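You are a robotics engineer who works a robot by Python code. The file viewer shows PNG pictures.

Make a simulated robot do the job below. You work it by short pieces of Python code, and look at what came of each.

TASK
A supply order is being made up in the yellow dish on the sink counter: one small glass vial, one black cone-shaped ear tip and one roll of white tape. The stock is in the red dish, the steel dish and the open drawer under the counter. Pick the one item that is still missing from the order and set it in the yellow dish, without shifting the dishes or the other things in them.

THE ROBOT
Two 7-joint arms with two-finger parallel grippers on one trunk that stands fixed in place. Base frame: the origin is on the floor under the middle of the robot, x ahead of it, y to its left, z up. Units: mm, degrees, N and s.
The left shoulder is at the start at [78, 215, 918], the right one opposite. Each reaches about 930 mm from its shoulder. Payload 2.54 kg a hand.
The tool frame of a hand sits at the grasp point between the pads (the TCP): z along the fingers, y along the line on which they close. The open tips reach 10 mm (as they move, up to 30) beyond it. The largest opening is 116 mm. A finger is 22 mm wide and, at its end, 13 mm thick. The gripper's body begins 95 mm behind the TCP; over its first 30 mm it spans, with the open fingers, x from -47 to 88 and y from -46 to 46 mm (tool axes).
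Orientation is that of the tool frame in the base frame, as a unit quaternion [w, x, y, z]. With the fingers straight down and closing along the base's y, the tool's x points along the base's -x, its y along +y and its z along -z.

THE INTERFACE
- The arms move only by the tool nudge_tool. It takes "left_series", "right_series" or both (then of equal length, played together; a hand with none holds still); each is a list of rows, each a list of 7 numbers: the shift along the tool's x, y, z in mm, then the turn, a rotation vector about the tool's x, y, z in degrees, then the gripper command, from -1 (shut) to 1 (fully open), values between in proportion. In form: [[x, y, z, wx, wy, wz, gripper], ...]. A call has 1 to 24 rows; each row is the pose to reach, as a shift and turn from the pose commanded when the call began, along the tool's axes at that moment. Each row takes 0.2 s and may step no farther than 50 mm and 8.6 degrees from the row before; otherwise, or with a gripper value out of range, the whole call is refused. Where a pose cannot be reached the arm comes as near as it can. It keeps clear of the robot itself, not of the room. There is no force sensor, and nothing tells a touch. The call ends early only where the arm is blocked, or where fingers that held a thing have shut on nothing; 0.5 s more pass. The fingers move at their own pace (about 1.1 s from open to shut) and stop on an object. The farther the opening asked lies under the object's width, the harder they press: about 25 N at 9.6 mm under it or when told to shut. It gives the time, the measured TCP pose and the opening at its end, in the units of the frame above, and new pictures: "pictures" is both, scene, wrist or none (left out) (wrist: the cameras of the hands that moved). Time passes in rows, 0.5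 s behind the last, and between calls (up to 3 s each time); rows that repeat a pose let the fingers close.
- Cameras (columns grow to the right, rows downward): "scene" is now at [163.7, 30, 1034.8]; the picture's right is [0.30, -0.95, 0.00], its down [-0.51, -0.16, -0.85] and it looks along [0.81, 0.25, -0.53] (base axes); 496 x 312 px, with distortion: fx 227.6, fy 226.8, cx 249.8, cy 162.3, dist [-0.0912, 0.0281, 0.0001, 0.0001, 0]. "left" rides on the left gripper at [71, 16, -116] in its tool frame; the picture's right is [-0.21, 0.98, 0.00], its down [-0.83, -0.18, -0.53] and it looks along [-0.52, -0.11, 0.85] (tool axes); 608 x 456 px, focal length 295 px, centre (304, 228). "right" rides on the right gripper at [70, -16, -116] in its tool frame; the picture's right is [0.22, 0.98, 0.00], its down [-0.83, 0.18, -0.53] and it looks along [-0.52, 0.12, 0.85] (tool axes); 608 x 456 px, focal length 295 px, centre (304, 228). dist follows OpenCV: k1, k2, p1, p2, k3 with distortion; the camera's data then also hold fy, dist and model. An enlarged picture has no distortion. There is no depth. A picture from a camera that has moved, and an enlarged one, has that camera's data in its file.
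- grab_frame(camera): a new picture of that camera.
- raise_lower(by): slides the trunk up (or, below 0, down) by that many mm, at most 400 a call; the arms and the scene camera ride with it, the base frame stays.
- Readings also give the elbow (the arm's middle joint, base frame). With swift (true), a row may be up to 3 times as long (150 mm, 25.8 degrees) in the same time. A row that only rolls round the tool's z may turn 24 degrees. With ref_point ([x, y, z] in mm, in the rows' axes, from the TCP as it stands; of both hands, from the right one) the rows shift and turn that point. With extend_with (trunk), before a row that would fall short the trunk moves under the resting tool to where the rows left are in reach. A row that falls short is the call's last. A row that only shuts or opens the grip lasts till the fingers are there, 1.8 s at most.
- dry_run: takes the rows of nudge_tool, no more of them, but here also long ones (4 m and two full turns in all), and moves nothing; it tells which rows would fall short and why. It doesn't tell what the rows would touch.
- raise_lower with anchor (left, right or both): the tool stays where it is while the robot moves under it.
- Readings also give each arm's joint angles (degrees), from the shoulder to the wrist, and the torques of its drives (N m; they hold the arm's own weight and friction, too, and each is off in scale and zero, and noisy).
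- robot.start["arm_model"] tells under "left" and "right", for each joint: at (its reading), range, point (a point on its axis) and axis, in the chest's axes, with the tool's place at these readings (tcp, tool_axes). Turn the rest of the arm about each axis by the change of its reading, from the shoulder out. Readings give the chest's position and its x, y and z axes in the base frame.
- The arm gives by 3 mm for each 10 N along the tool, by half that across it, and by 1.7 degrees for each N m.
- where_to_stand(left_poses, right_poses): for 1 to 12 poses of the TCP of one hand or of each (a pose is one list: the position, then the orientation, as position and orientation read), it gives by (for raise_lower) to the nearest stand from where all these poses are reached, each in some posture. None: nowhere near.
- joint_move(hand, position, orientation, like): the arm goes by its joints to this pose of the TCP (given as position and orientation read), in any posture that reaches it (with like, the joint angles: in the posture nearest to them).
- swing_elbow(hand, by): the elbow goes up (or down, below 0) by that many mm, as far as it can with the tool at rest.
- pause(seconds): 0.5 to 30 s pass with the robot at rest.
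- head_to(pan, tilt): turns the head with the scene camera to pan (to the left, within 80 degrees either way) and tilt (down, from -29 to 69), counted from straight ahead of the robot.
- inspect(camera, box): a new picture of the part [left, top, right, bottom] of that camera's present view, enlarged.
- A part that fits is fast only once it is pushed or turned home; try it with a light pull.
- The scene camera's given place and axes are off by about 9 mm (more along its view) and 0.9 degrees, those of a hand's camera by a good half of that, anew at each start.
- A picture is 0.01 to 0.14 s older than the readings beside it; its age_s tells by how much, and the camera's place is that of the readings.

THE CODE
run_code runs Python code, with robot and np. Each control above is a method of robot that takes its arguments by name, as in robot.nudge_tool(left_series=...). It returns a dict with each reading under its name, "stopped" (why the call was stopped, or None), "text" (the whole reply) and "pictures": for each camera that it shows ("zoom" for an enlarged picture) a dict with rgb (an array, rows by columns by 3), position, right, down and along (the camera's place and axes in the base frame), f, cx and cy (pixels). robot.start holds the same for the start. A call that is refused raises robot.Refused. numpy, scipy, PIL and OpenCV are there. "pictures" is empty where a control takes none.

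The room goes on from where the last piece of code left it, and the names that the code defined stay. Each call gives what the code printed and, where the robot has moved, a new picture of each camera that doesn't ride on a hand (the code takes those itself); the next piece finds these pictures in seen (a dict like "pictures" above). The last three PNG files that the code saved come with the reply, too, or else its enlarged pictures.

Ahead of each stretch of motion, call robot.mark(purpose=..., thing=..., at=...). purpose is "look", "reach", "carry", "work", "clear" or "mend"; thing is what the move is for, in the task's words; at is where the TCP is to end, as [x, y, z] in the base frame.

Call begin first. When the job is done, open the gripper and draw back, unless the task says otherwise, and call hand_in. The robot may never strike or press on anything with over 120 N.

Request:
begin()

```text
The code runs in /workdir/runs/start0.
clock: 0.0
left_position: [528.9, 414.7, 1027.8]
left_orientation: [0.0, 0.0, 1.0, 0.0]
left_width: 116.0
left_joint angles: [-25.5, 137.8, 36.6, 65.8, 129.0, -106.8, 7.7]
left_joint torques: [12.59, 8.94, 5.89, -4.61, 0.05, 0.24, -0.02]
left_elbow: [207.6, 441.3, 1153.9]
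right_position: [315.3, -107.0, 1096.8]
right_orientation: [0.001, 0.001, 1.0, 0.002]
right_width: 116.0
right_joint angles: [147.6, 34.6, -86.6, 96.6, -34.1, 115.2, -102.9]
right_joint torques: [9.71, -2.35, 5.06, -5.43, 0.24, -0.14, 0.06]
right_elbow: [236.0, -395.2, 1173.5]
trunk travel left (down, up): [-155.0, 134.0]
chest position: [46.1, 0.6, 918.7]
chest axes: [[1.0, -0.0002, 0.0], [0.0002, 1.0, 0.0], [0.0, 0.0, 1.0]]
head pan, tilt: [17.4, 32.2]
at 0 s; pictures: scene
```

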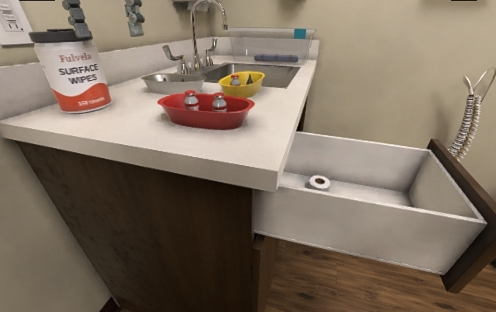

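```python
from PIL import Image
import json
print({k:v for k,v in robot.start.items() if k not in('pictures',)})
Z={}
for n,b in dict(y=[205,55,285,105],d=[280,150,360,210],all=[130,45,290,145]).items():
    r=robot.inspect(camera='scene',box=b);p=r['pictures']['zoom'];Z[n]=p
    Image.fromarray(p['rgb']).save(n+'.png');print({k:v for k,v in p.items() if k!='rgb'},p['rgb'].shape)
```

```text
{'stopped': None, 'text': 'clock: 0.0\nleft_position: [528.9, 414.7, 1027.8]\nleft_orientation: [0.0, 0.0, 1.0, 0.0]\nleft_width: 116.0\nleft_joint angles: [-25.5, 137.8, 36.6, 65.8, 129.0, -106.8, 7.7]\nleft_joint torques: [12.59, 8.94, 5.89, -4.61, 0.05, 0.24, -0.02]\nleft_elbow: [207.6, 441.3, 1153.9]\nright_position: [315.3, -107.0, 1096.8]\nright_orientation: [0.001, 0.001, 1.0, 0.002]\nright_width: 116.0\nright_joint angles: [147.6, 34.6, -86.6, 96.6, -34.1, 115.2, -102.9]\nright_joint torques: [9.71, -2.35, 5.06, -5.43, 0.24, -0.14, 0.06]\nright_elbow: [236.0, -395.2, 1173.5]\ntrunk travel left (down, up): [-155.0, 134.0]\nchest position: [46.1, 0.6, 918.7]\nchest axes: [[1.0, -0.0002, 0.0], [0.0002, 1.0, 0.0], [0.0, 0.0, 1.0]]\nhead pan, tilt: [17.4, 32.2]', 'clock': 0.0, 'left_position': [528.9, 414.7, 1027.8], 'left_orientation': [0.0, 0.0, 1.0, 0.0], 'left_width': 116.0, 'left_joint angles': [-25.5, 137.8, 36.6, 65.8, 129.0, -106.8, 7.7], 'left_joint torques': [12.59, 8.94, 5.89, -4.61, 0.05, 0.24, -0.02], 'left_elbow': [207.6, 441.3, 1153.9], 'right_position': [315.3, -107.0, 1096.8], 'right_orientation': [0.001, 0.001, 1.0, 0.002], 'right_width': 116.0, 'right_joint angles': [147.6, 34.6, -86.6, 96.6, -34.1, 115.2, -102.9], 'right_joint torques': [9.71, -2.35, 5.06, -5.43, 0.24, -0.14, 0.06], 'right_elbow': [236.0, -395.2, 1173.5], 'trunk travel left (down, up)': [-155.0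, 134.0], 'chest position': [46.1, 0.6, 918.7], 'chest axes': [[1.0, -0.0002, 0.0], [0.0002, 1.0, 0.0], [0.0, 0.0, 1.0]], 'head pan, tilt': [17.4, 32.2], 'arm_model': {'left': {'at': [-25.46, 137.75, 36.63, 65.84, 129.02, -106.79, 7.67], 'range': [[-66.0, 170.0], [-23.0, 147.0], [-147.0, 147.0], [2.0, 144.0], [-164.0, 164.0], [-115.0, 115.0], [-172.0, 172.0]], 'point': [[30.0, 150.6, 0.0], [30.0, 215.0, 0.0], [63.4, 285.6, 70.2], [159.3, 441.5, 234.3], [261.0, 443.5, 277.8], [480.3, 413.9, 344.7], [480.4, 413.9, 289.7]], 'axis': [[0.0, -1.0, 0.0], [0.9029, 0.0, -0.4299], [-0.3182, -0.6723, -0.6683], [0.3068, 0.594, -0.7437], [-0.9487, 0.1279, -0.2892], [-0.1336, -0.991, -0.0001], [-0.0004, -0.0001, 1.0]], 'slides': [False, False, False, False, False, False, False], 'tcp': [480.4, 413.9, 109.7], 'tool_axes': [[-1.0, 0.0001, -0.0004], [0.0001, 1.0, 0.0001], [0.0004, 0.0001, -1.0]]}, 'right': {'at': [147.61, 34.59, -86.63, 96.56, -34.11, 115.16, -102.87], 'range': [[-66.0, 170.0], [-23.0, 147.0], [-147.0, 147.0], [2.0, 144.0], [-164.0, 164.0], [-115.0, 115.0], [-172.0, 172.0]], 'point': [[30.0, -150.6, 0.0], [30.0, -215.0, 0.0], [76.3, -274.6, 73.0], [189.4, -397.2, 253.5], [220.7, -310.8, 315.0], [267.4, -107.0, 413.8], [267.5, -106.9, 358.8]], 'axis': [[0.0, -1.0, 0.0], [0.8444, 0.0, -0.5357], [0.441, -0.5677, 0.6952], [-0.8609, -0.0484, 0.5065], [0.2019, 0.8813, 0.4273], [-0.9747, 0.2235, -0.0005], [0.001, 0.0022, -1.0]], 'slides': [False, False, False, False, False, False, False], 'tcp': [267.6, -106.5, 178.8], 'tool_axes': [[-1.0, 0.0009, -0.001], [0.0009, 1.0, 0.0022], [0.001, 0.0022, -1.0]]}}}
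{'position': array([ 163.7,   30. , 1034.8]), 'right': array([ 0.2994, -0.9541,  0.    ]), 'down': array([-0.508 , -0.1594, -0.8465]), 'along': array([ 0.8076,  0.2534, -0.5325]), 'f': 1353.5, 'cx': 277.2, 'cy': 655.6, 'age_s': 0.097} (312, 496, 3)
{'position': array([ 163.7,   30. , 1034.8]), 'right': array([ 0.2994, -0.9541,  0.    ]), 'down': array([-0.508 , -0.1594, -0.8465]), 'along': array([ 0.8076,  0.2534, -0.5325]), 'f': 1148.9, 'cx': -113.5, 'cy': 63.7, 'age_s': 0.097} (312, 496, 3)
{'position': array([ 163.7,   30. , 1034.8]), 'right': array([ 0.2994, -0.9541,  0.    ]), 'down': array([-0.508 , -0.1594, -0.8465]), 'along': array([ 0.8076,  0.2534, -0.5325]), 'f': 669.9, 'cx': 371.7, 'cy': 362.7, 'age_s': 0.097} (312, 496, 3)
at 0 s; pictures: y.png, d.png, all.png
```

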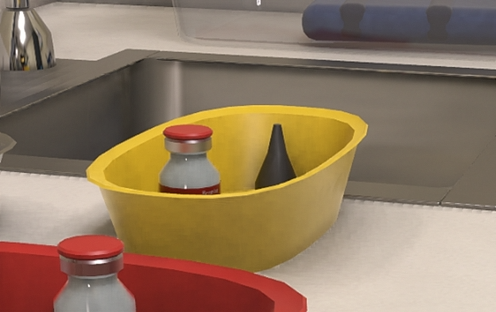

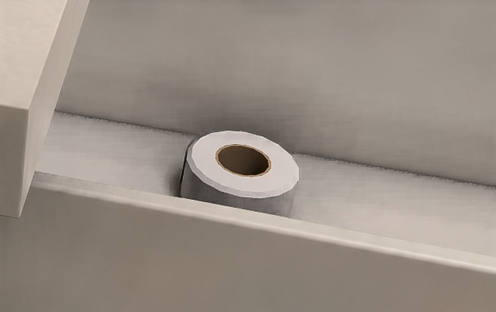

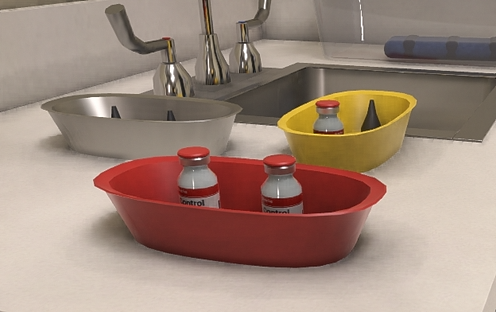

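```python
P={}
for c in ['left','right','scene']:
    r=robot.grab_frame(camera=c);p=r['pictures'][c];P[c]=p
    im=Image.fromarray(p['rgb']); im=im.resize((im.width*2,im.height*2),Image.LANCZOS); im.save(c+'.png');print({k:v for k,v in p.items() if k!='rgb'},p['rgb'].shape)
```

```text
{'position': array([ 458.3,  429.7, 1144.5]), 'right': array([2.149e-01, 9.766e-01, 5.000e-04]), 'down': array([ 0.8248, -0.1818,  0.5355]), 'along': array([ 0.523 , -0.1148, -0.8446]), 'f': 294.8, 'cx': 304.0, 'cy': 228.0, 'age_s': 0.074} (456, 608, 3)
{'position': array([ 246.6, -121.6, 1213.8]), 'right': array([-0.2138,  0.9768,  0.0023]), 'down': array([0.8253, 0.1793, 0.5355]), 'along': array([ 0.5227,  0.1164, -0.8446]), 'f': 294.8, 'cx': 304.0, 'cy': 228.0, 'age_s': 0.079} (456, 608, 3)
{'position': array([ 163.7,   30. , 1034.8]), 'right': array([ 0.2994, -0.9541,  0.    ]), 'down': array([-0.508 , -0.1594, -0.8465]), 'along': array([ 0.8076,  0.2534, -0.5325]), 'f': 227.6, 'cx': 249.8, 'cy': 162.3, 'fy': 226.8, 'dist': array([-0.0912,  0.0281,  0.0001,  0.0001,  0.    ]), 'model': 'radial', 'age_s': 0.097} (312, 496, 3)
at 0 s; pictures: left.png, right.png, scene.png
```

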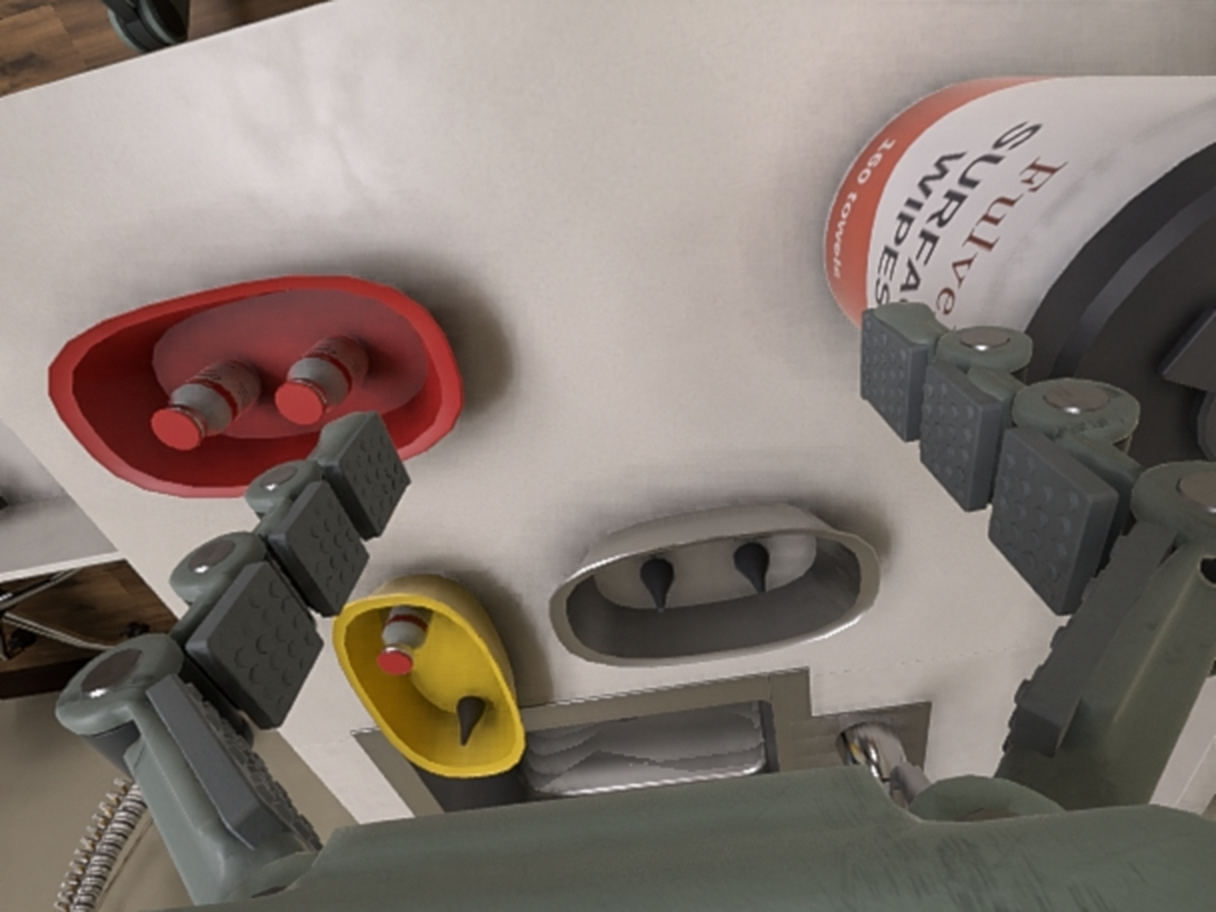

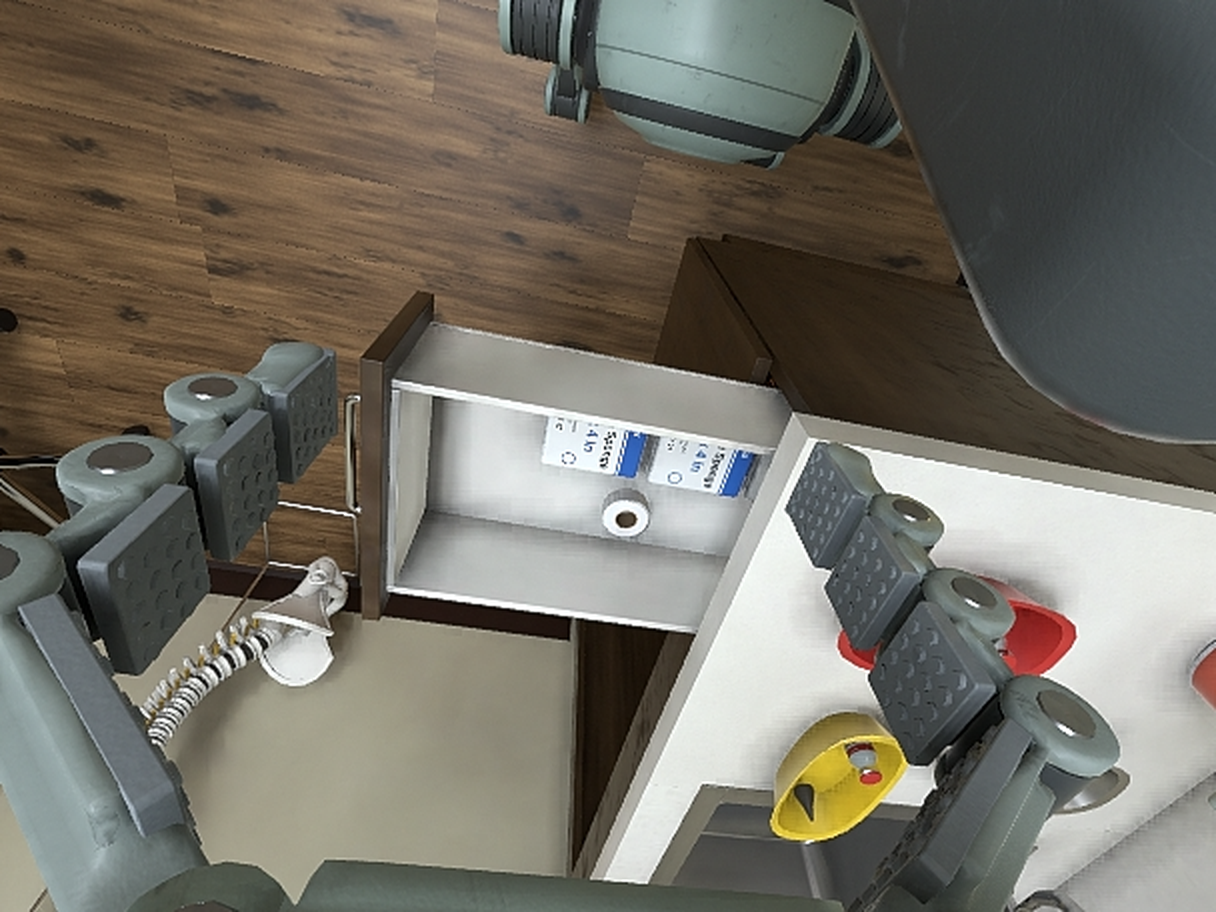

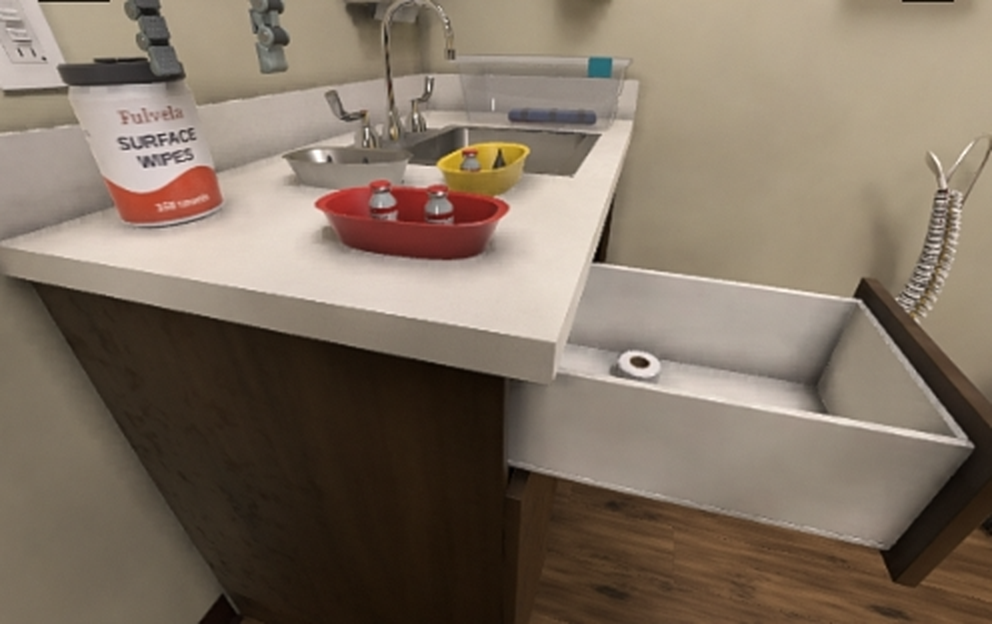

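```python
def zoom(n,c,b,s=2):
    r=robot.inspect(camera=c,box=b);p=r['pictures']['zoom'];Z[n]=p
    im=Image.fromarray(p['rgb']); im=im.resize((im.width*s,im.height*s),Image.LANCZOS); im.save(n+'.png');print(n,{k:v for k,v in p.items() if k!='rgb'},p['rgb'].shape)
zoom('ly','left',[140,278,300,398])
zoom('ry','right',[360,345,480,435])
zoom('rd','right',[250,190,390,295])
```

```text
ly {'position': array([ 458.3,  429.7, 1144.5]), 'right': array([2.149e-01, 9.766e-01, 5.000e-04]), 'down': array([ 0.8248, -0.1818,  0.5355]), 'along': array([ 0.523 , -0.1148, -0.8446]), 'f': 1120.3, 'cx': 623.2, 'cy': -190.0, 'age_s': 0.074} (456, 608, 3)
ry {'position': array([ 246.6, -121.6, 1213.8]), 'right': array([-0.2138,  0.9768,  0.0023]), 'down': array([0.8253, 0.1793, 0.5355]), 'along': array([ 0.5227,  0.1164, -0.8446]), 'f': 1493.8, 'cx': -283.7, 'cy': -592.8, 'age_s': 0.079} (456, 608, 3)
rd {'position': array([ 246.6, -121.6, 1213.8]), 'right': array([-0.2138,  0.9768,  0.0023]), 'down': array([0.8253, 0.1793, 0.5355]), 'along': array([ 0.5227,  0.1164, -0.8446]), 'f': 1280.4, 'cx': 234.5, 'cy': 165.0, 'age_s': 0.079} (456, 608, 3)
at 0 s; pictures: ly.png, ry.png, rd.png
```

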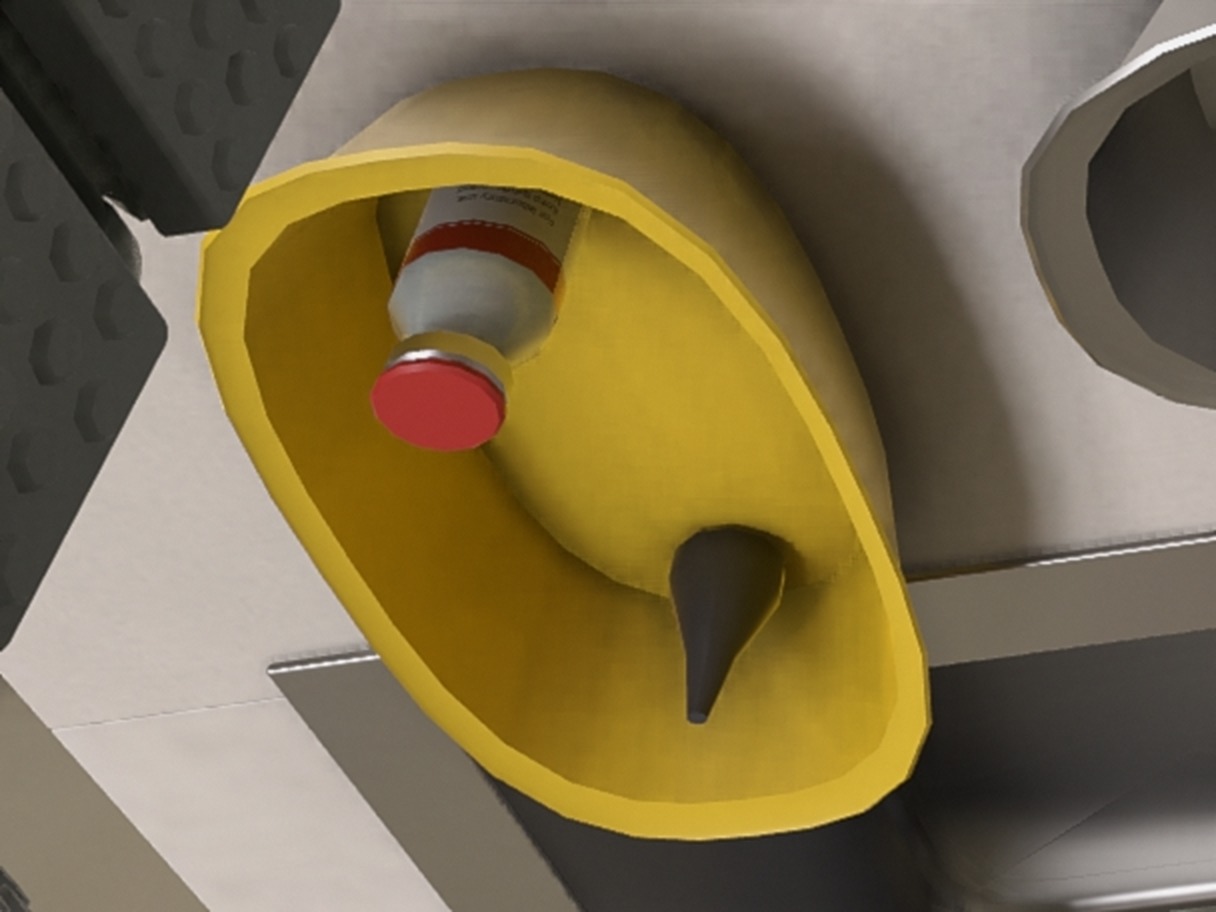

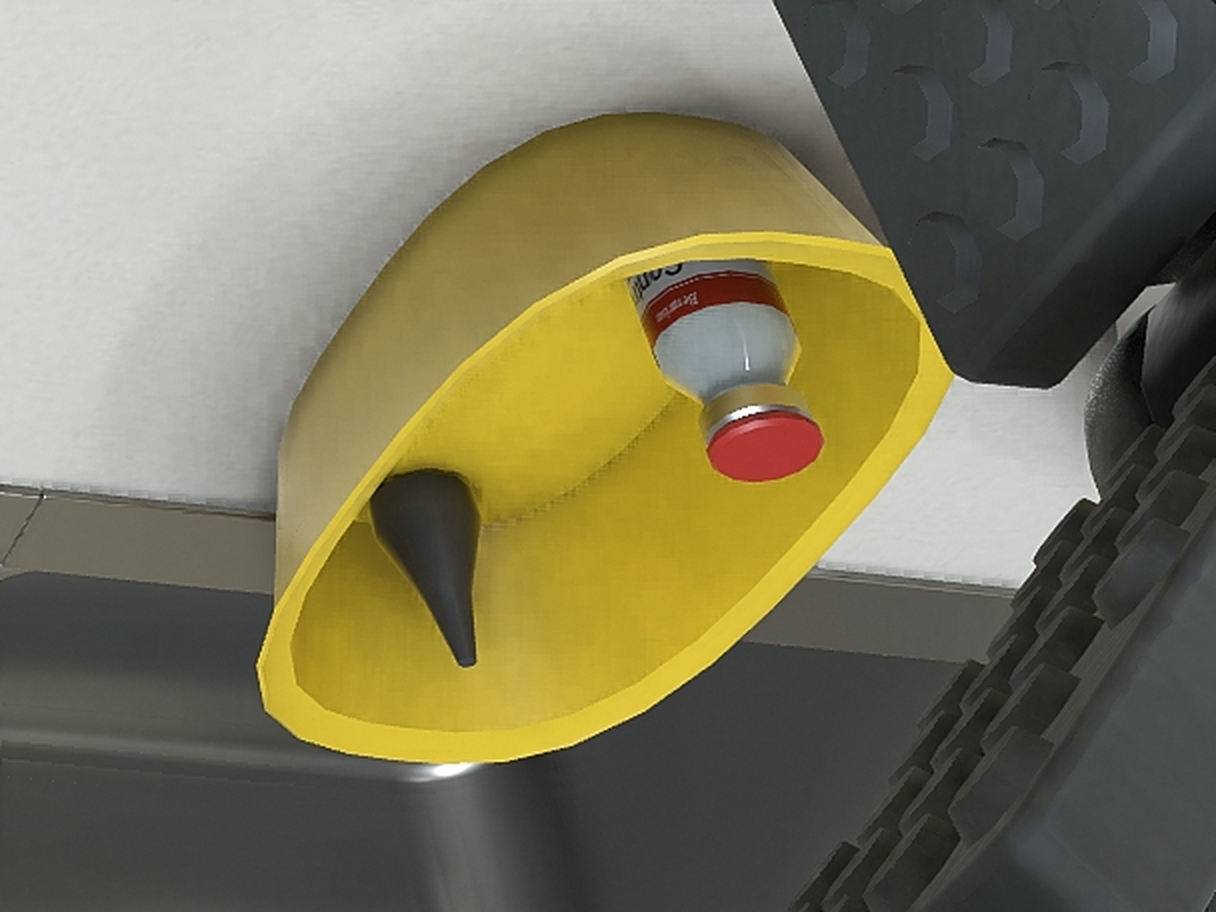

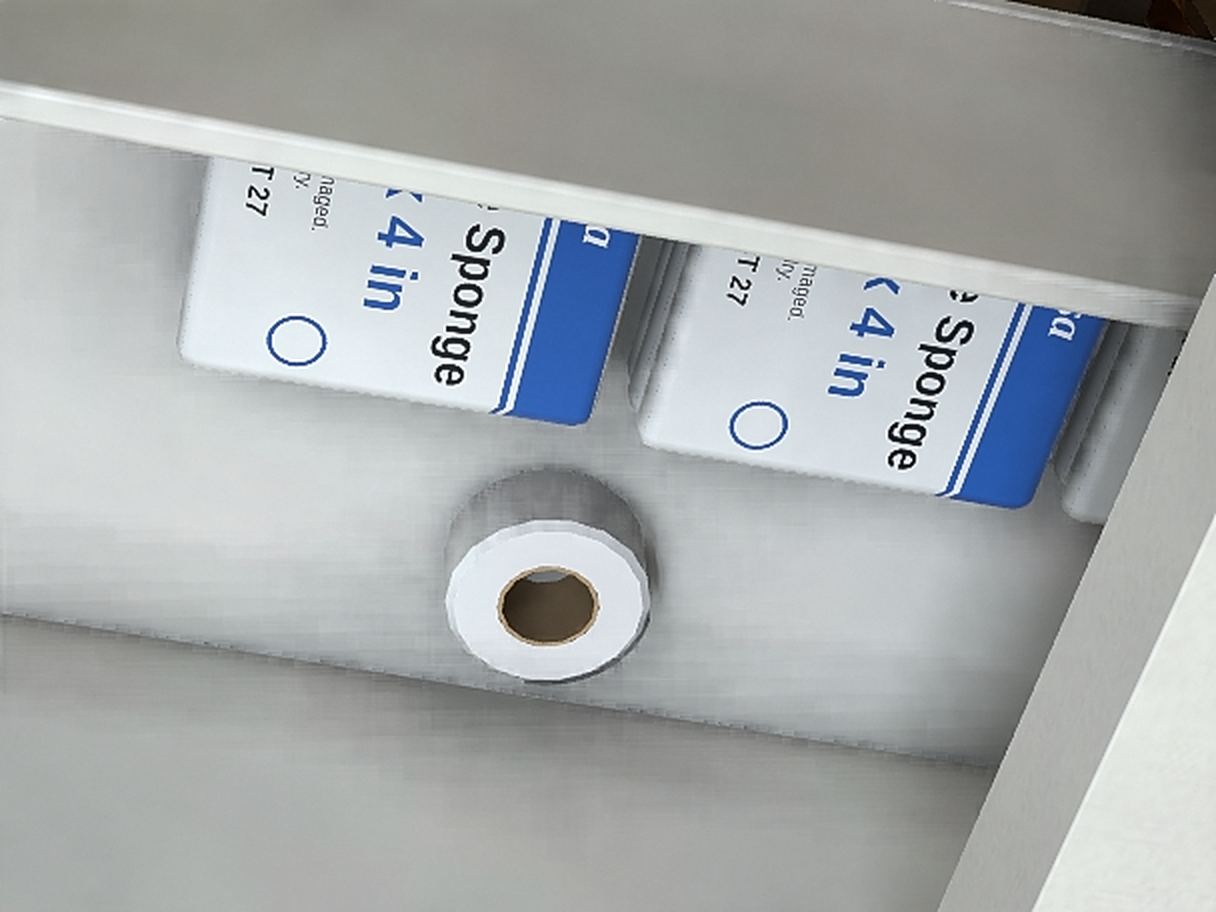

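```python
import cv2
np.set_printoptions(precision=1,suppress=True)
def ray(p,u,v,s=1):
    u=u/s;v=v/s
    if 'dist' in p:
        K=np.array([[p['f'],0,p['cx']],[0,p['fy'],p['cy']],[0,0,1]])
        x,y=cv2.undistortPoints(np.array([[[u,v]]],float),K,np.array(p['dist']))[0,0]
    else:
        x=(u-p['cx'])/p['f'];y=(v-p['cy'])/p['f']
    d=x*np.array(p['right'])+y*np.array(p['down'])+np.array(p['along'])
    return np.array(p['position'],float),d/np.linalg.norm(d)
def tri(*rs):
    A=sum(np.eye(3)-np.outer(d,d) for o,d in rs);b=sum((np.eye(3)-np.outer(d,d))@o for o,d in rs)
    x=np.linalg.solve(A,b)
    return x,np.array([np.linalg.norm(np.cross(x-o,d)) for o,d in rs])
def onz(r,z):
    o,d=r;return o+d*(z-o[2])/d[2]
def proj(p,X,s=1):
    X=np.asarray(X,float)-p['position'];z=X@p['along']
    return np.stack([(X@p['right']/z*p['f']+p['cx'])*s,(X@p['down']/z*p['f']+p['cy'])*s],-1)
print('vial',tri(ray(Z['ly'],438,404,2),ray(Z['ry'],765,447,2),ray(Z['y'],188,130)),tri(ray(Z['ly'],438,404,2),ray(Z['ry'],765,447,2)))
print('tip',tri(ray(Z['ly'],697,718,2),ray(Z['ry'],467,663,2),ray(Z['y'],277,125)),tri(ray(Z['ly'],697,718,2),ray(Z['ry'],467,663,2)))
print('tape',tri(ray(Z['rd'],548,604,2),ray(Z['d'],243,160)))
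print('counter corner',tri(ray(P['right'],808,433,2),ray(P['scene'],556,345,2)))
print('drawer near front corner',tri(ray(P['right'],393,382,2),ray(P['scene'],972,444,2)))
print('drawer far front corner',tri(ray(P['right'],389,589,2),ray(P['scene'],860,301,2)))
print('drawer far floor corner',tri(ray(P['right'],427,511,2),ray(P['scene'],817,386,2)))
print('sink corner',tri(ray(P['right'],701,785,2),ray(Z['ly'],268,666,2)))
```

```text
vial (array([722.8, 239.4, 914.1]), array([5. , 7.1, 7.2])) (array([727.3, 236.2, 908.2]), array([3.5, 3.5]))
tip (array([840.6, 236.6, 895.4]), array([4.6, 6.9, 7.3])) (array([846.6, 233.4, 889.8]), array([3.2, 3.2]))
tape (array([655.9,  -6.1, 685.2]), array([4.7, 4.7]))
counter corner (array([423.7,  67.4, 851.5]), array([4., 4.]))
drawer near front corner (array([ 478.7, -242.5,  790. ]), array([1.5, 1.5]))
drawer far front corner (array([ 711.8, -241.3,  788. ]), array([2.1, 2.1]))
drawer far floor corner (array([ 711.1, -237. ,  659.7]), array([1.2, 1.2]))
sink corner (array([862.5, 120.2, 854.8]), array([4.6, 4.6]))
at 0 s; pictures: none, as the robot has not moved
```

```python
print('tape', [onz(ray(Z['rd'],u,v,2),685) for u,v in [(446,600),(650,604),(553,519),(543,681),(499,606),(598,606)]])
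rimL=[(199,320),(203,235),(250,185),(330,157),(445,143),(540,150),(625,182),(715,255),(780,335),(850,460),(905,580),(926,660),(931,720),(912,776),(865,812),(790,832),(700,840),(625,835),(560,815),(490,775),(430,720),(365,640),(290,525),(225,410)]
rimR=[(257,668),(262,705),(297,740),(380,757),(480,763),(570,746),(650,710),(715,660),(815,570),(900,465),(952,378),(890,249),(820,237),(760,231),(700,235),(620,259),(535,302),(465,360),(385,450),(320,530),(275,600)]
import matplotlib; matplotlib.use('Agg')
import matplotlib.pyplot as plt
fig,ax=plt.subplots(1,3,figsize=(16,7))
for a,z in zip(ax,[890,896,902]):
    A=np.array([onz(ray(Z['ly'],u,v,2),z) for u,v in rimL]);B=np.array([onz(ray(Z['ry'],u,v,2),z) for u,v in rimR])
    a.plot(A[:,0],A[:,1],'b.-');a.plot(B[:,0],B[:,1],'r.-');a.set_aspect('equal');a.grid()
    F=np.array([onz(ray(Z['ly'],u,v,2),z-42) for u,v in [(378,205),(385,265),(483,447),(520,505),(565,550),(620,582),(668,597),(810,585),(860,555)]]);a.plot(F[:,0],F[:,1],'c.')
    F=np.array([onz(ray(Z['ly'],u,v,2),z-44) for u,v in [(400,100),(470,75),(550,68),(620,78),(690,115),(750,175),(810,270),(860,380),(885,460)]]);a.plot(F[:,0],F[:,1],'g.')
    F=np.array([onz(ray(Z['ry'],u,v,2),z-42) for u,v in [(485,527),(530,515),(575,490),(630,447),(672,400)]]);a.plot(F[:,0],F[:,1],'m.')
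    F=np.array([onz(ray(Z['ry'],u,v,2),z-44) for u,v in [(290,410),(340,325),(420,225),(490,162),(550,128),(640,112),(720,118),(770,135)]]);a.plot(F[:,0],F[:,1],'y.')
    for zz,c,uv,col in [(z+12,'ly',(438,404),'bo'),(z+12,'ry',(765,447),'ro'),(z-6,'ly',(697,718),'b^'),(z-6,'ry',(467,663),'r^')]:
        q=onz(ray(Z[c],*uv,2),zz);a.plot(q[0],q[1],col)
plt.tight_layout();plt.savefig('plan.png')
```

```text
tape [array([657. , -36.7, 685. ]), array([646.9,  15.9, 685. ]), array([625.4, -15.4, 685. ]), array([678.4,  -5.6, 685. ]), array([656. , -22.7, 685. ]), array([650.5,   2.7, 685. ])]
Traceback (most recent call last):
  File "code5", line 4, in <module>
    import matplotlib; matplotlib.use('Agg')
    ^^^^^^^^^^^^^^^^^
ModuleNotFoundError: No module named 'matplotlib'
at 0 s; pictures: none, as the robot has not moved
```

```python
def canvas(x0,x1,y0,y1,s=5):
    im=np.full((int((y1-y0)*s),int((x1-x0)*s),3),255,np.uint8)
    f=lambda q:(int(round((q[0]-x0)*s)),int(round((y1-q[1])*s)))
    for x in range(int(x0),int(x1),10):
        cv2.line(im,f((x,y0)),f((x,y1)),(215,215,215),1)
        if x%20==0:cv2.putText(im,str(x),f((x,y0+1)),0,.4,(0,0,0))
    for y in range(int(y0),int(y1),10):
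        cv2.line(im,f((x0,y)),f((x1,y)),(215,215,215),1)
        cv2.putText(im,str(y),f((x0,y)),0,.4,(0,0,0))
    return im,f
ims=[]
for z in [893,901]:
    im,f=canvas(660,920,160,310,4)
    def pl(c,pts,zz,col):
        for u,v in pts: cv2.circle(im,f(onz(ray(Z[c],u,v,2),zz)),3,col,-1)
    pl('ly',rimL,z,(0,0,255));pl('ry',rimR,z,(255,0,0))
    pl('ly',[(378,205),(385,265),(483,447),(520,505),(565,550),(620,582),(668,597),(810,585),(860,555)],857,(0,200,200))
    pl('ly',[(400,100),(470,75),(550,68),(620,78),(690,115),(750,175),(810,270),(860,380),(885,460)],855,(0,160,0))
    pl('ry',[(485,527),(530,515),(575,490),(630,447),(672,400)],857,(200,0,200))
    pl('ry',[(290,410),(340,325),(420,225),(490,162),(550,128),(640,112),(720,118),(770,135)],855,(200,160,0))
    for zz,c,uv,col in [(908,'ly',(438,404),(0,0,255)),(908,'ry',(765,447),(255,0,0)),(890,'ly',(697,718),(0,0,255)),(890,'ry',(467,663),(255,0,0))]:
        cv2.circle(im,f(onz(ray(Z[c],*uv,2),zz)),8,col,1)
    ims.append(im)
Image.fromarray(np.vstack(ims)).save('plan.png')
print([onz(ray(Z['ly'],u,v,2),885) for u,v in [(392,290),(562,310)]],[onz(ray(Z['ly'],u,v,2),860) for u,v in [(670,570),(785,570)]])
```

```text
[array([718.9, 224.4, 885. ]), array([729.8, 250.6, 885. ])] [array([834.8, 225.6, 860. ]), array([839.9, 248.7, 860. ])]
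at 0 s; pictures: plan.png
```

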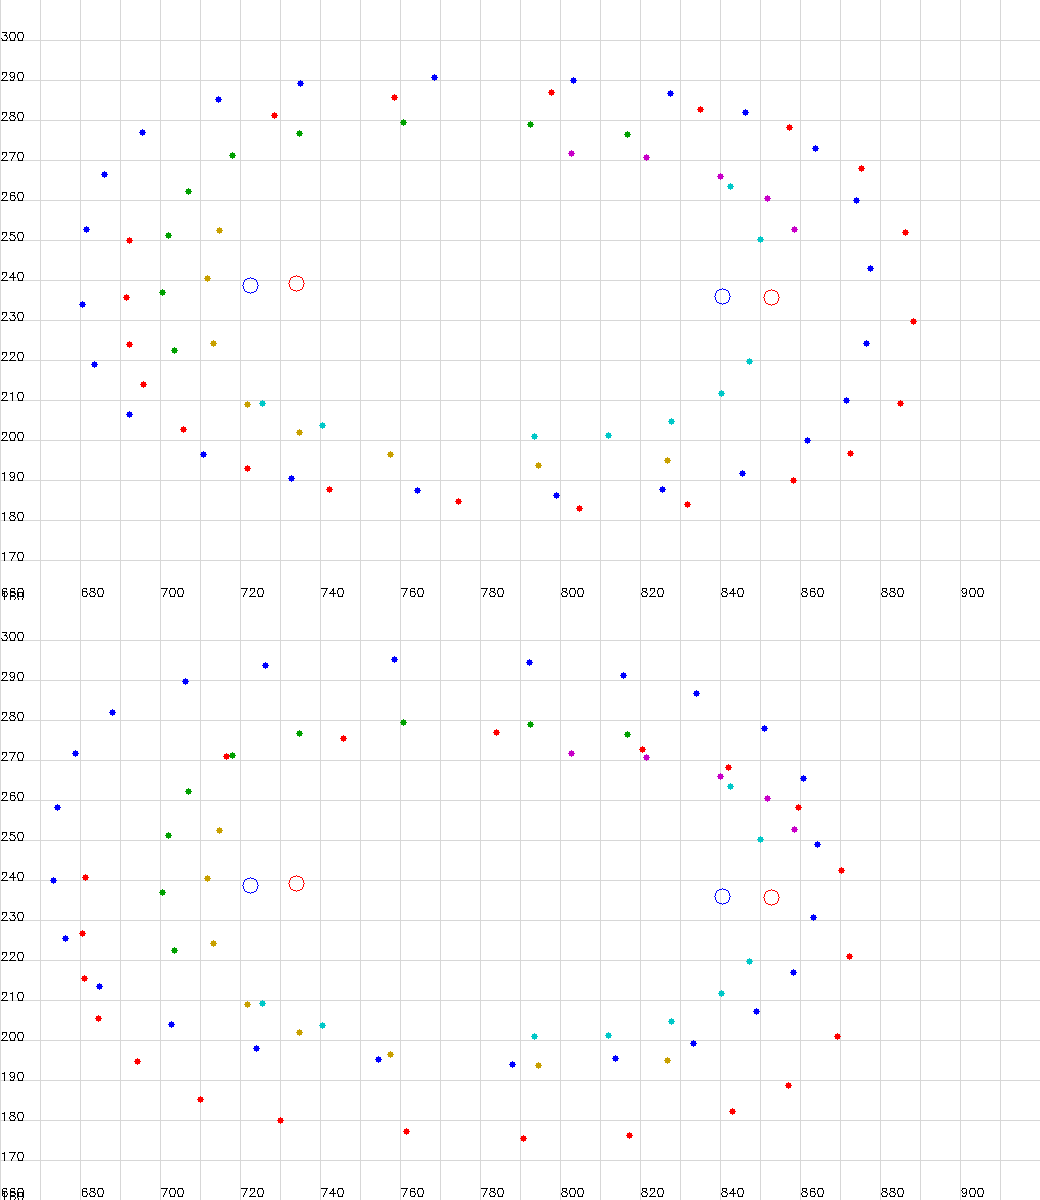

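```python
zoom('sf','scene',[50,0,160,60])
zoom('lf1','left',[70,190,250,370])
zoom('lf2','left',[410,135,590,315])
from scipy.spatial.transform import Rotation as Ro
def Rq(q): return Ro.from_quat([q[1],q[2],q[3],q[0]]).as_matrix()
def qR(R):
    q=Ro.from_matrix(R).as_quat();return [float(q[3]),float(q[0]),float(q[1]),float(q[2])]
R0=np.diag([-1.,1,-1])
def ori(yaw,tilt,side=0):
    return Ro.from_euler('z',yaw,degrees=True).as_matrix()@Ro.from_euler('x',side,degrees=True).as_matrix()@Ro.from_euler('y',-tilt,degrees=True).as_matrix()@R0
for yaw in [-55,-45,45,55]:
    for t in [0,8,12,16]:
        r=robot.where_to_stand(left_poses=[[785,236,890]+qR(ori(yaw,t)),[780,236,935]+qR(ori(yaw,t))])
        print(yaw,t,r['text'])
```

```text
sf {'position': array([ 163.7,   30. , 1034.8]), 'right': array([ 0.3, -1. ,  0. ]), 'down': array([-0.5, -0.2, -0.8]), 'along': array([ 0.8,  0.3, -0.5]), 'f': 917.1, 'cx': 869.3, 'cy': 708.4, 'age_s': 0.097} (312, 496, 3)
lf1 {'position': array([ 458.3,  429.7, 1144.5]), 'right': array([0.2, 1. , 0. ]), 'down': array([ 0.8, -0.2,  0.5]), 'along': array([ 0.5, -0.1, -0.8]), 'f': 746.9, 'cx': 668.8, 'cy': 96.3, 'age_s': 0.074} (456, 608, 3)
lf2 {'position': array([ 458.3,  429.7, 1144.5]), 'right': array([0.2, 1. , 0. ]), 'down': array([ 0.8, -0.2,  0.5]), 'along': array([ 0.5, -0.1, -0.8]), 'f': 746.9, 'cx': -162.1, 'cy': 235.6, 'age_s': 0.074} (456, 608, 3)
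-55 0 by: None
-55 8 by: None
-55 12 by: None
-55 16 by: None
-45 0 by: None
-45 8 by: None
-45 12 by: None
-45 16 by: None
45 0 by: None
45 8 by: None
45 12 by: None
45 16 by: None
55 0 by: None
55 8 by: None
55 12 by: None
55 16 by: None
at 0 s; pictures: scene, sf.png, lf1.png, lf2.png
```

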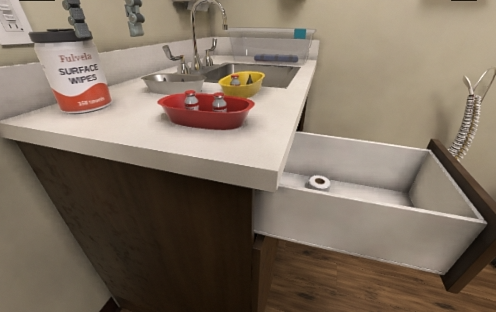

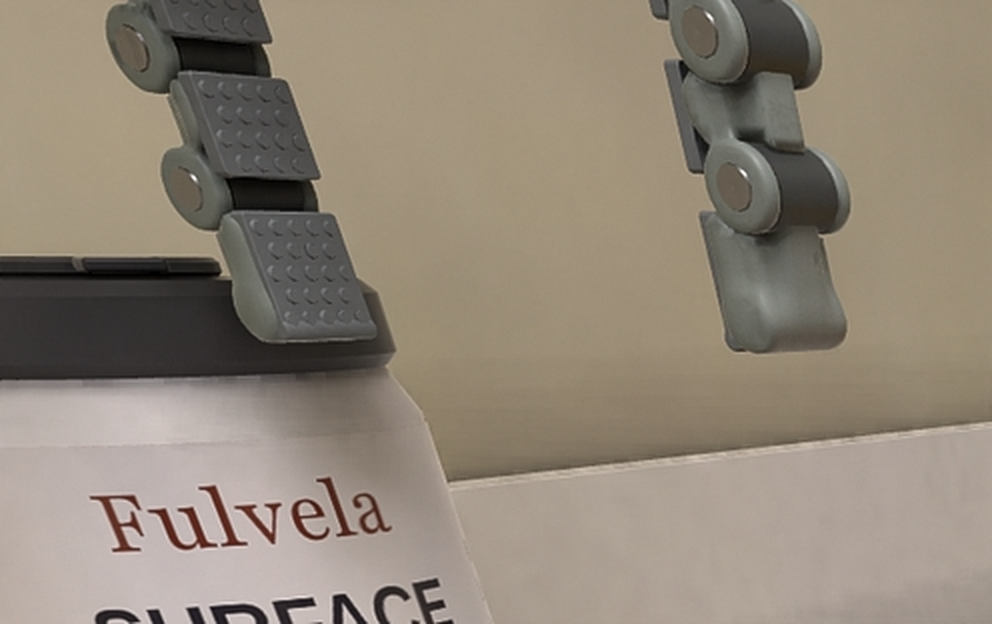

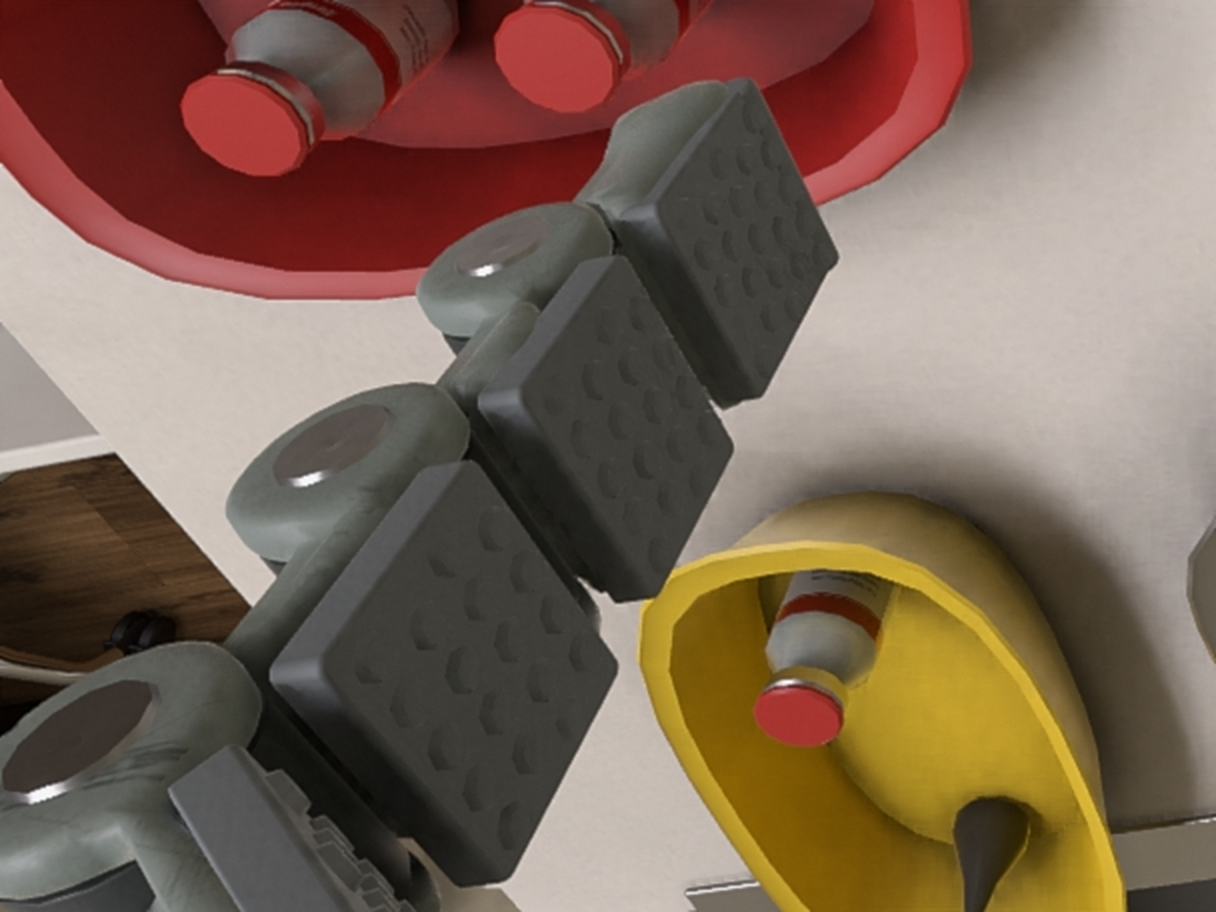

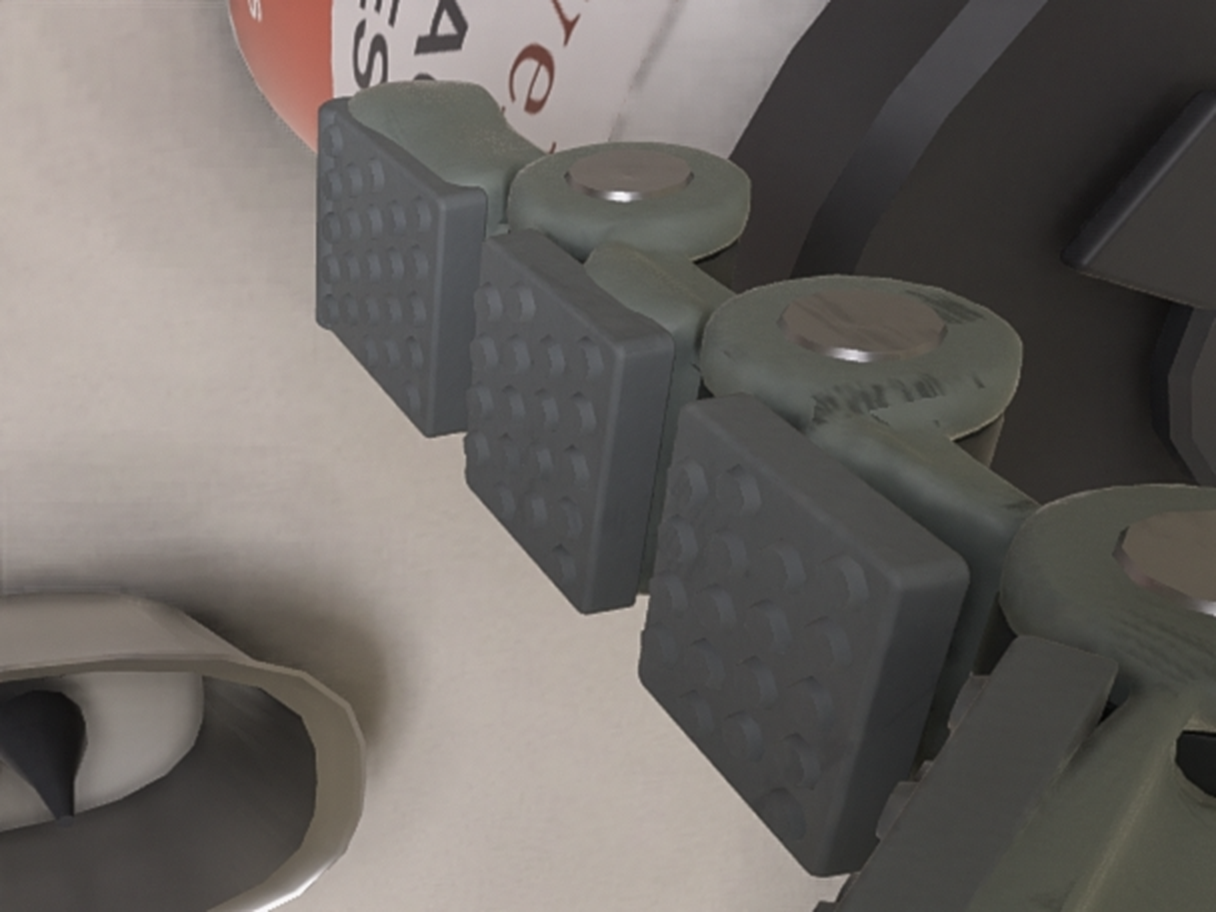

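```python
for yaw in [0,-30,-50,50]:
    for t in [10,15,20,25,30,35]:
        r=robot.where_to_stand(left_poses=[[780,236,890]+qR(ori(yaw,t))])
        print(yaw,t,r['text'])
for x in [700,720,730,740,750,760]:
    print(x,robot.where_to_stand(left_poses=[[x,236,890]+qR(ori(0,0))])['text'])
T0=np.array(robot.start['left_position'])
def totool(r,T=T0,R=R0): return R.T@(r[0]-T),R.T@r[1]
def onax(r,i,v):
    o,d=r;return o+d*(v-o[i])/d[i]
for n,pts,y in [('lf1',[(750,80),(838,260),(655,207),(762,397),(625,258),(733,448),(520,395),(660,595),(470,462),(618,665),(322,665),(510,880)],-58),('lf2',[(320,104),(317,322),(445,195),(428,436),(485,240),(467,475),(615,345),(585,612),(682,405),(640,672),(895,585),(815,875)],58)]:
    print(n,[onax(totool(ray(Z[n],u,v,2)),1,y) for u,v in pts])
print([onax(totool(ray(Z['lf2'],u,v,2)),0,11) for u,v in [(320,104),(485,90),(510,195),(750,190),(630,175),(705,340),(1022,350),(862,322),(1000,570)]])
print([onax(totool(ray(Z['lf1'],u,v,2)),0,11) for u,v in [(750,80),(615,125),(610,230),(418,295),(500,248),(465,415),(228,510),(332,445),(258,690),(78,738)]])
```

```text
0 10 by: None
0 15 by: 100.0
0 20 by: 100.0
0 25 by: 100.0
0 30 by: 100.0
0 35 by: 100.0
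-30 10 by: None
-30 15 by: None
-30 20 by: 100.0
-30 25 by: 100.0
-30 30 by: 100.0
-30 35 by: 100.0
-50 10 by: None
-50 15 by: None
-50 20 by: None
-50 25 by: 100.0
-50 30 by: 100.0
-50 35 by: 100.0
50 10 by: None
50 15 by: None
50 20 by: None
50 25 by: 100.0
50 30 by: 100.0
50 35 by: 100.0
700 by: 100.0
720 by: 100.0
730 by: None
740 by: None
750 by: None
760 by: None
lf1 [array([ 14. , -58. ,  16.5]), array([ -8.7, -58. ,  16.5]), array([ 14.5, -58. ,  -7.8]), array([ -7.6, -58. ,  -7.5]), array([ 14. , -58. , -14.8]), array([ -7.2, -58. , -15.1]), array([ 14.6, -58. , -33. ]), array([ -7.3, -58. , -32.4]), array([ 14.7, -58. , -40.3]), array([ -6.7, -58. , -40. ]), array([ 14.9, -58. , -57.7]), array([ -6.7, -58. , -57.6])]
lf2 [array([20. , 58. ,  2.9]), array([-0.4, 58. ,  3. ]), array([ 21.5,  58. , -20.5]), array([  1.6,  58. , -20. ]), array([ 20.9,  58. , -26.6]), array([  2.3,  58. , -26.5]), array([ 21.4,  58. , -42.4]), array([  2.6,  58. , -42.9]), array([ 21.3,  58. , -49. ]), array([  3. ,  58. , -49.1]), array([ 21.6,  58. , -65. ]), array([  3.2,  58. , -64.9])]
[array([11. , 65.7, 24.2]), array([11. , 79. , 19.6]), array([11. , 71.4, -2.1]), array([11. , 85.9, -8.9]), array([11. , 80.4, -2.7]), array([ 11. ,  72.2, -28. ]), array([ 11. ,  86.6, -35.3]), array([ 11. ,  81.2, -29.2]), array([ 11. ,  72.3, -53.9])]
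[array([ 11. , -61.9,  23.5]), array([ 11. , -75.4,  19. ]), array([ 11. , -65.8,  -3.8]), array([ 11. , -82.1,  -9. ]), array([ 11. , -77.1,  -3.2]), array([ 11. , -66.6, -29. ]), array([ 11. , -82.2, -35.8]), array([ 11. , -77.4, -29.8]), array([ 11. , -66.8, -54.8]), array([ 11. , -78.1, -56.5])]
at 0 s; pictures: scene
```

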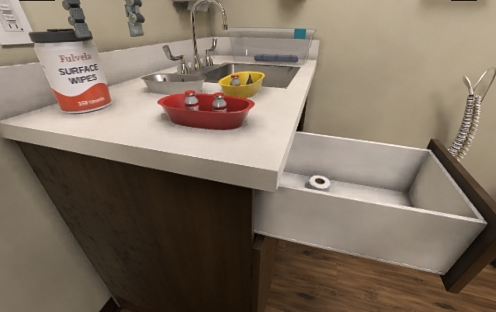

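```python
def row(Tc,Rc,T,R,g):
    return [float(v) for v in Rc.T@(np.asarray(T,float)-Tc)]+[float(v) for v in Ro.from_matrix(Rc.T@R).as_rotvec(degrees=True)]+[float(g)]
for x in [720,735,750,760,770]:
    r=robot.dry_run(left_series=[row(T0,R0,[x,236,890-130],R0,1)])
    print(x,r['text'])
zoom('rf1','right',[20,150,200,330])
zoom('rf2','right',[365,205,545,385])
```

```text
720 left hand would fall short: row 1 (row 1: joint 1, 2 at its end (1 is at the shoulder); short by 79.0 mm and 0.0 degrees; another posture of the arm reaches the last pose; with extend_with the robot looks for a place from which the rows are in reach)
735 left hand would fall short: row 1 (row 1: joint 1, 2 at its end (1 is at the shoulder); short by 97.0 mm and 0.0 degrees; another posture of the arm reaches the last pose; with extend_with the robot looks for a place from which the rows are in reach)
750 left hand would fall short: row 1 (row 1: joint 1, 2 at its end (1 is at the shoulder); short by 117.0 mm and 0.0 degrees; another posture of the arm reaches the last pose; with extend_with the robot looks for a place from which the rows are in reach)
760 left hand would fall short: row 1 (row 1: joint 1, 2 at its end (1 is at the shoulder); short by 129.0 mm and 0.0 degrees; another posture of the arm reaches the last pose; with extend_with the robot looks for a place from which the rows are in reach)
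770 left hand would fall short: row 1 (row 1: joint 1, 2 at its end (1 is at the shoulder); short by 143.0 mm and 0.0 degrees; the last pose is in reach with the trunk moved by 50.0 mm; with extend_with the robot looks for a place from which the rows are in reach)
rf1 {'position': array([ 246.6, -121.6, 1213.8]), 'right': array([-0.2,  1. ,  0. ]), 'down': array([0.8, 0.2, 0.5]), 'along': array([ 0.5,  0.1, -0.8]), 'f': 746.9, 'cx': 770.1, 'cy': 197.6, 'age_s': 0.079} (456, 608, 3)
rf2 {'position': array([ 246.6, -121.6, 1213.8]), 'right': array([-0.2,  1. ,  0. ]), 'down': array([0.8, 0.2, 0.5]), 'along': array([ 0.5,  0.1, -0.8]), 'f': 746.9, 'cx': -78.5, 'cy': 58.3, 'age_s': 0.079} (456, 608, 3)
at 0 s; pictures: scene, rf1.png, rf2.png
```

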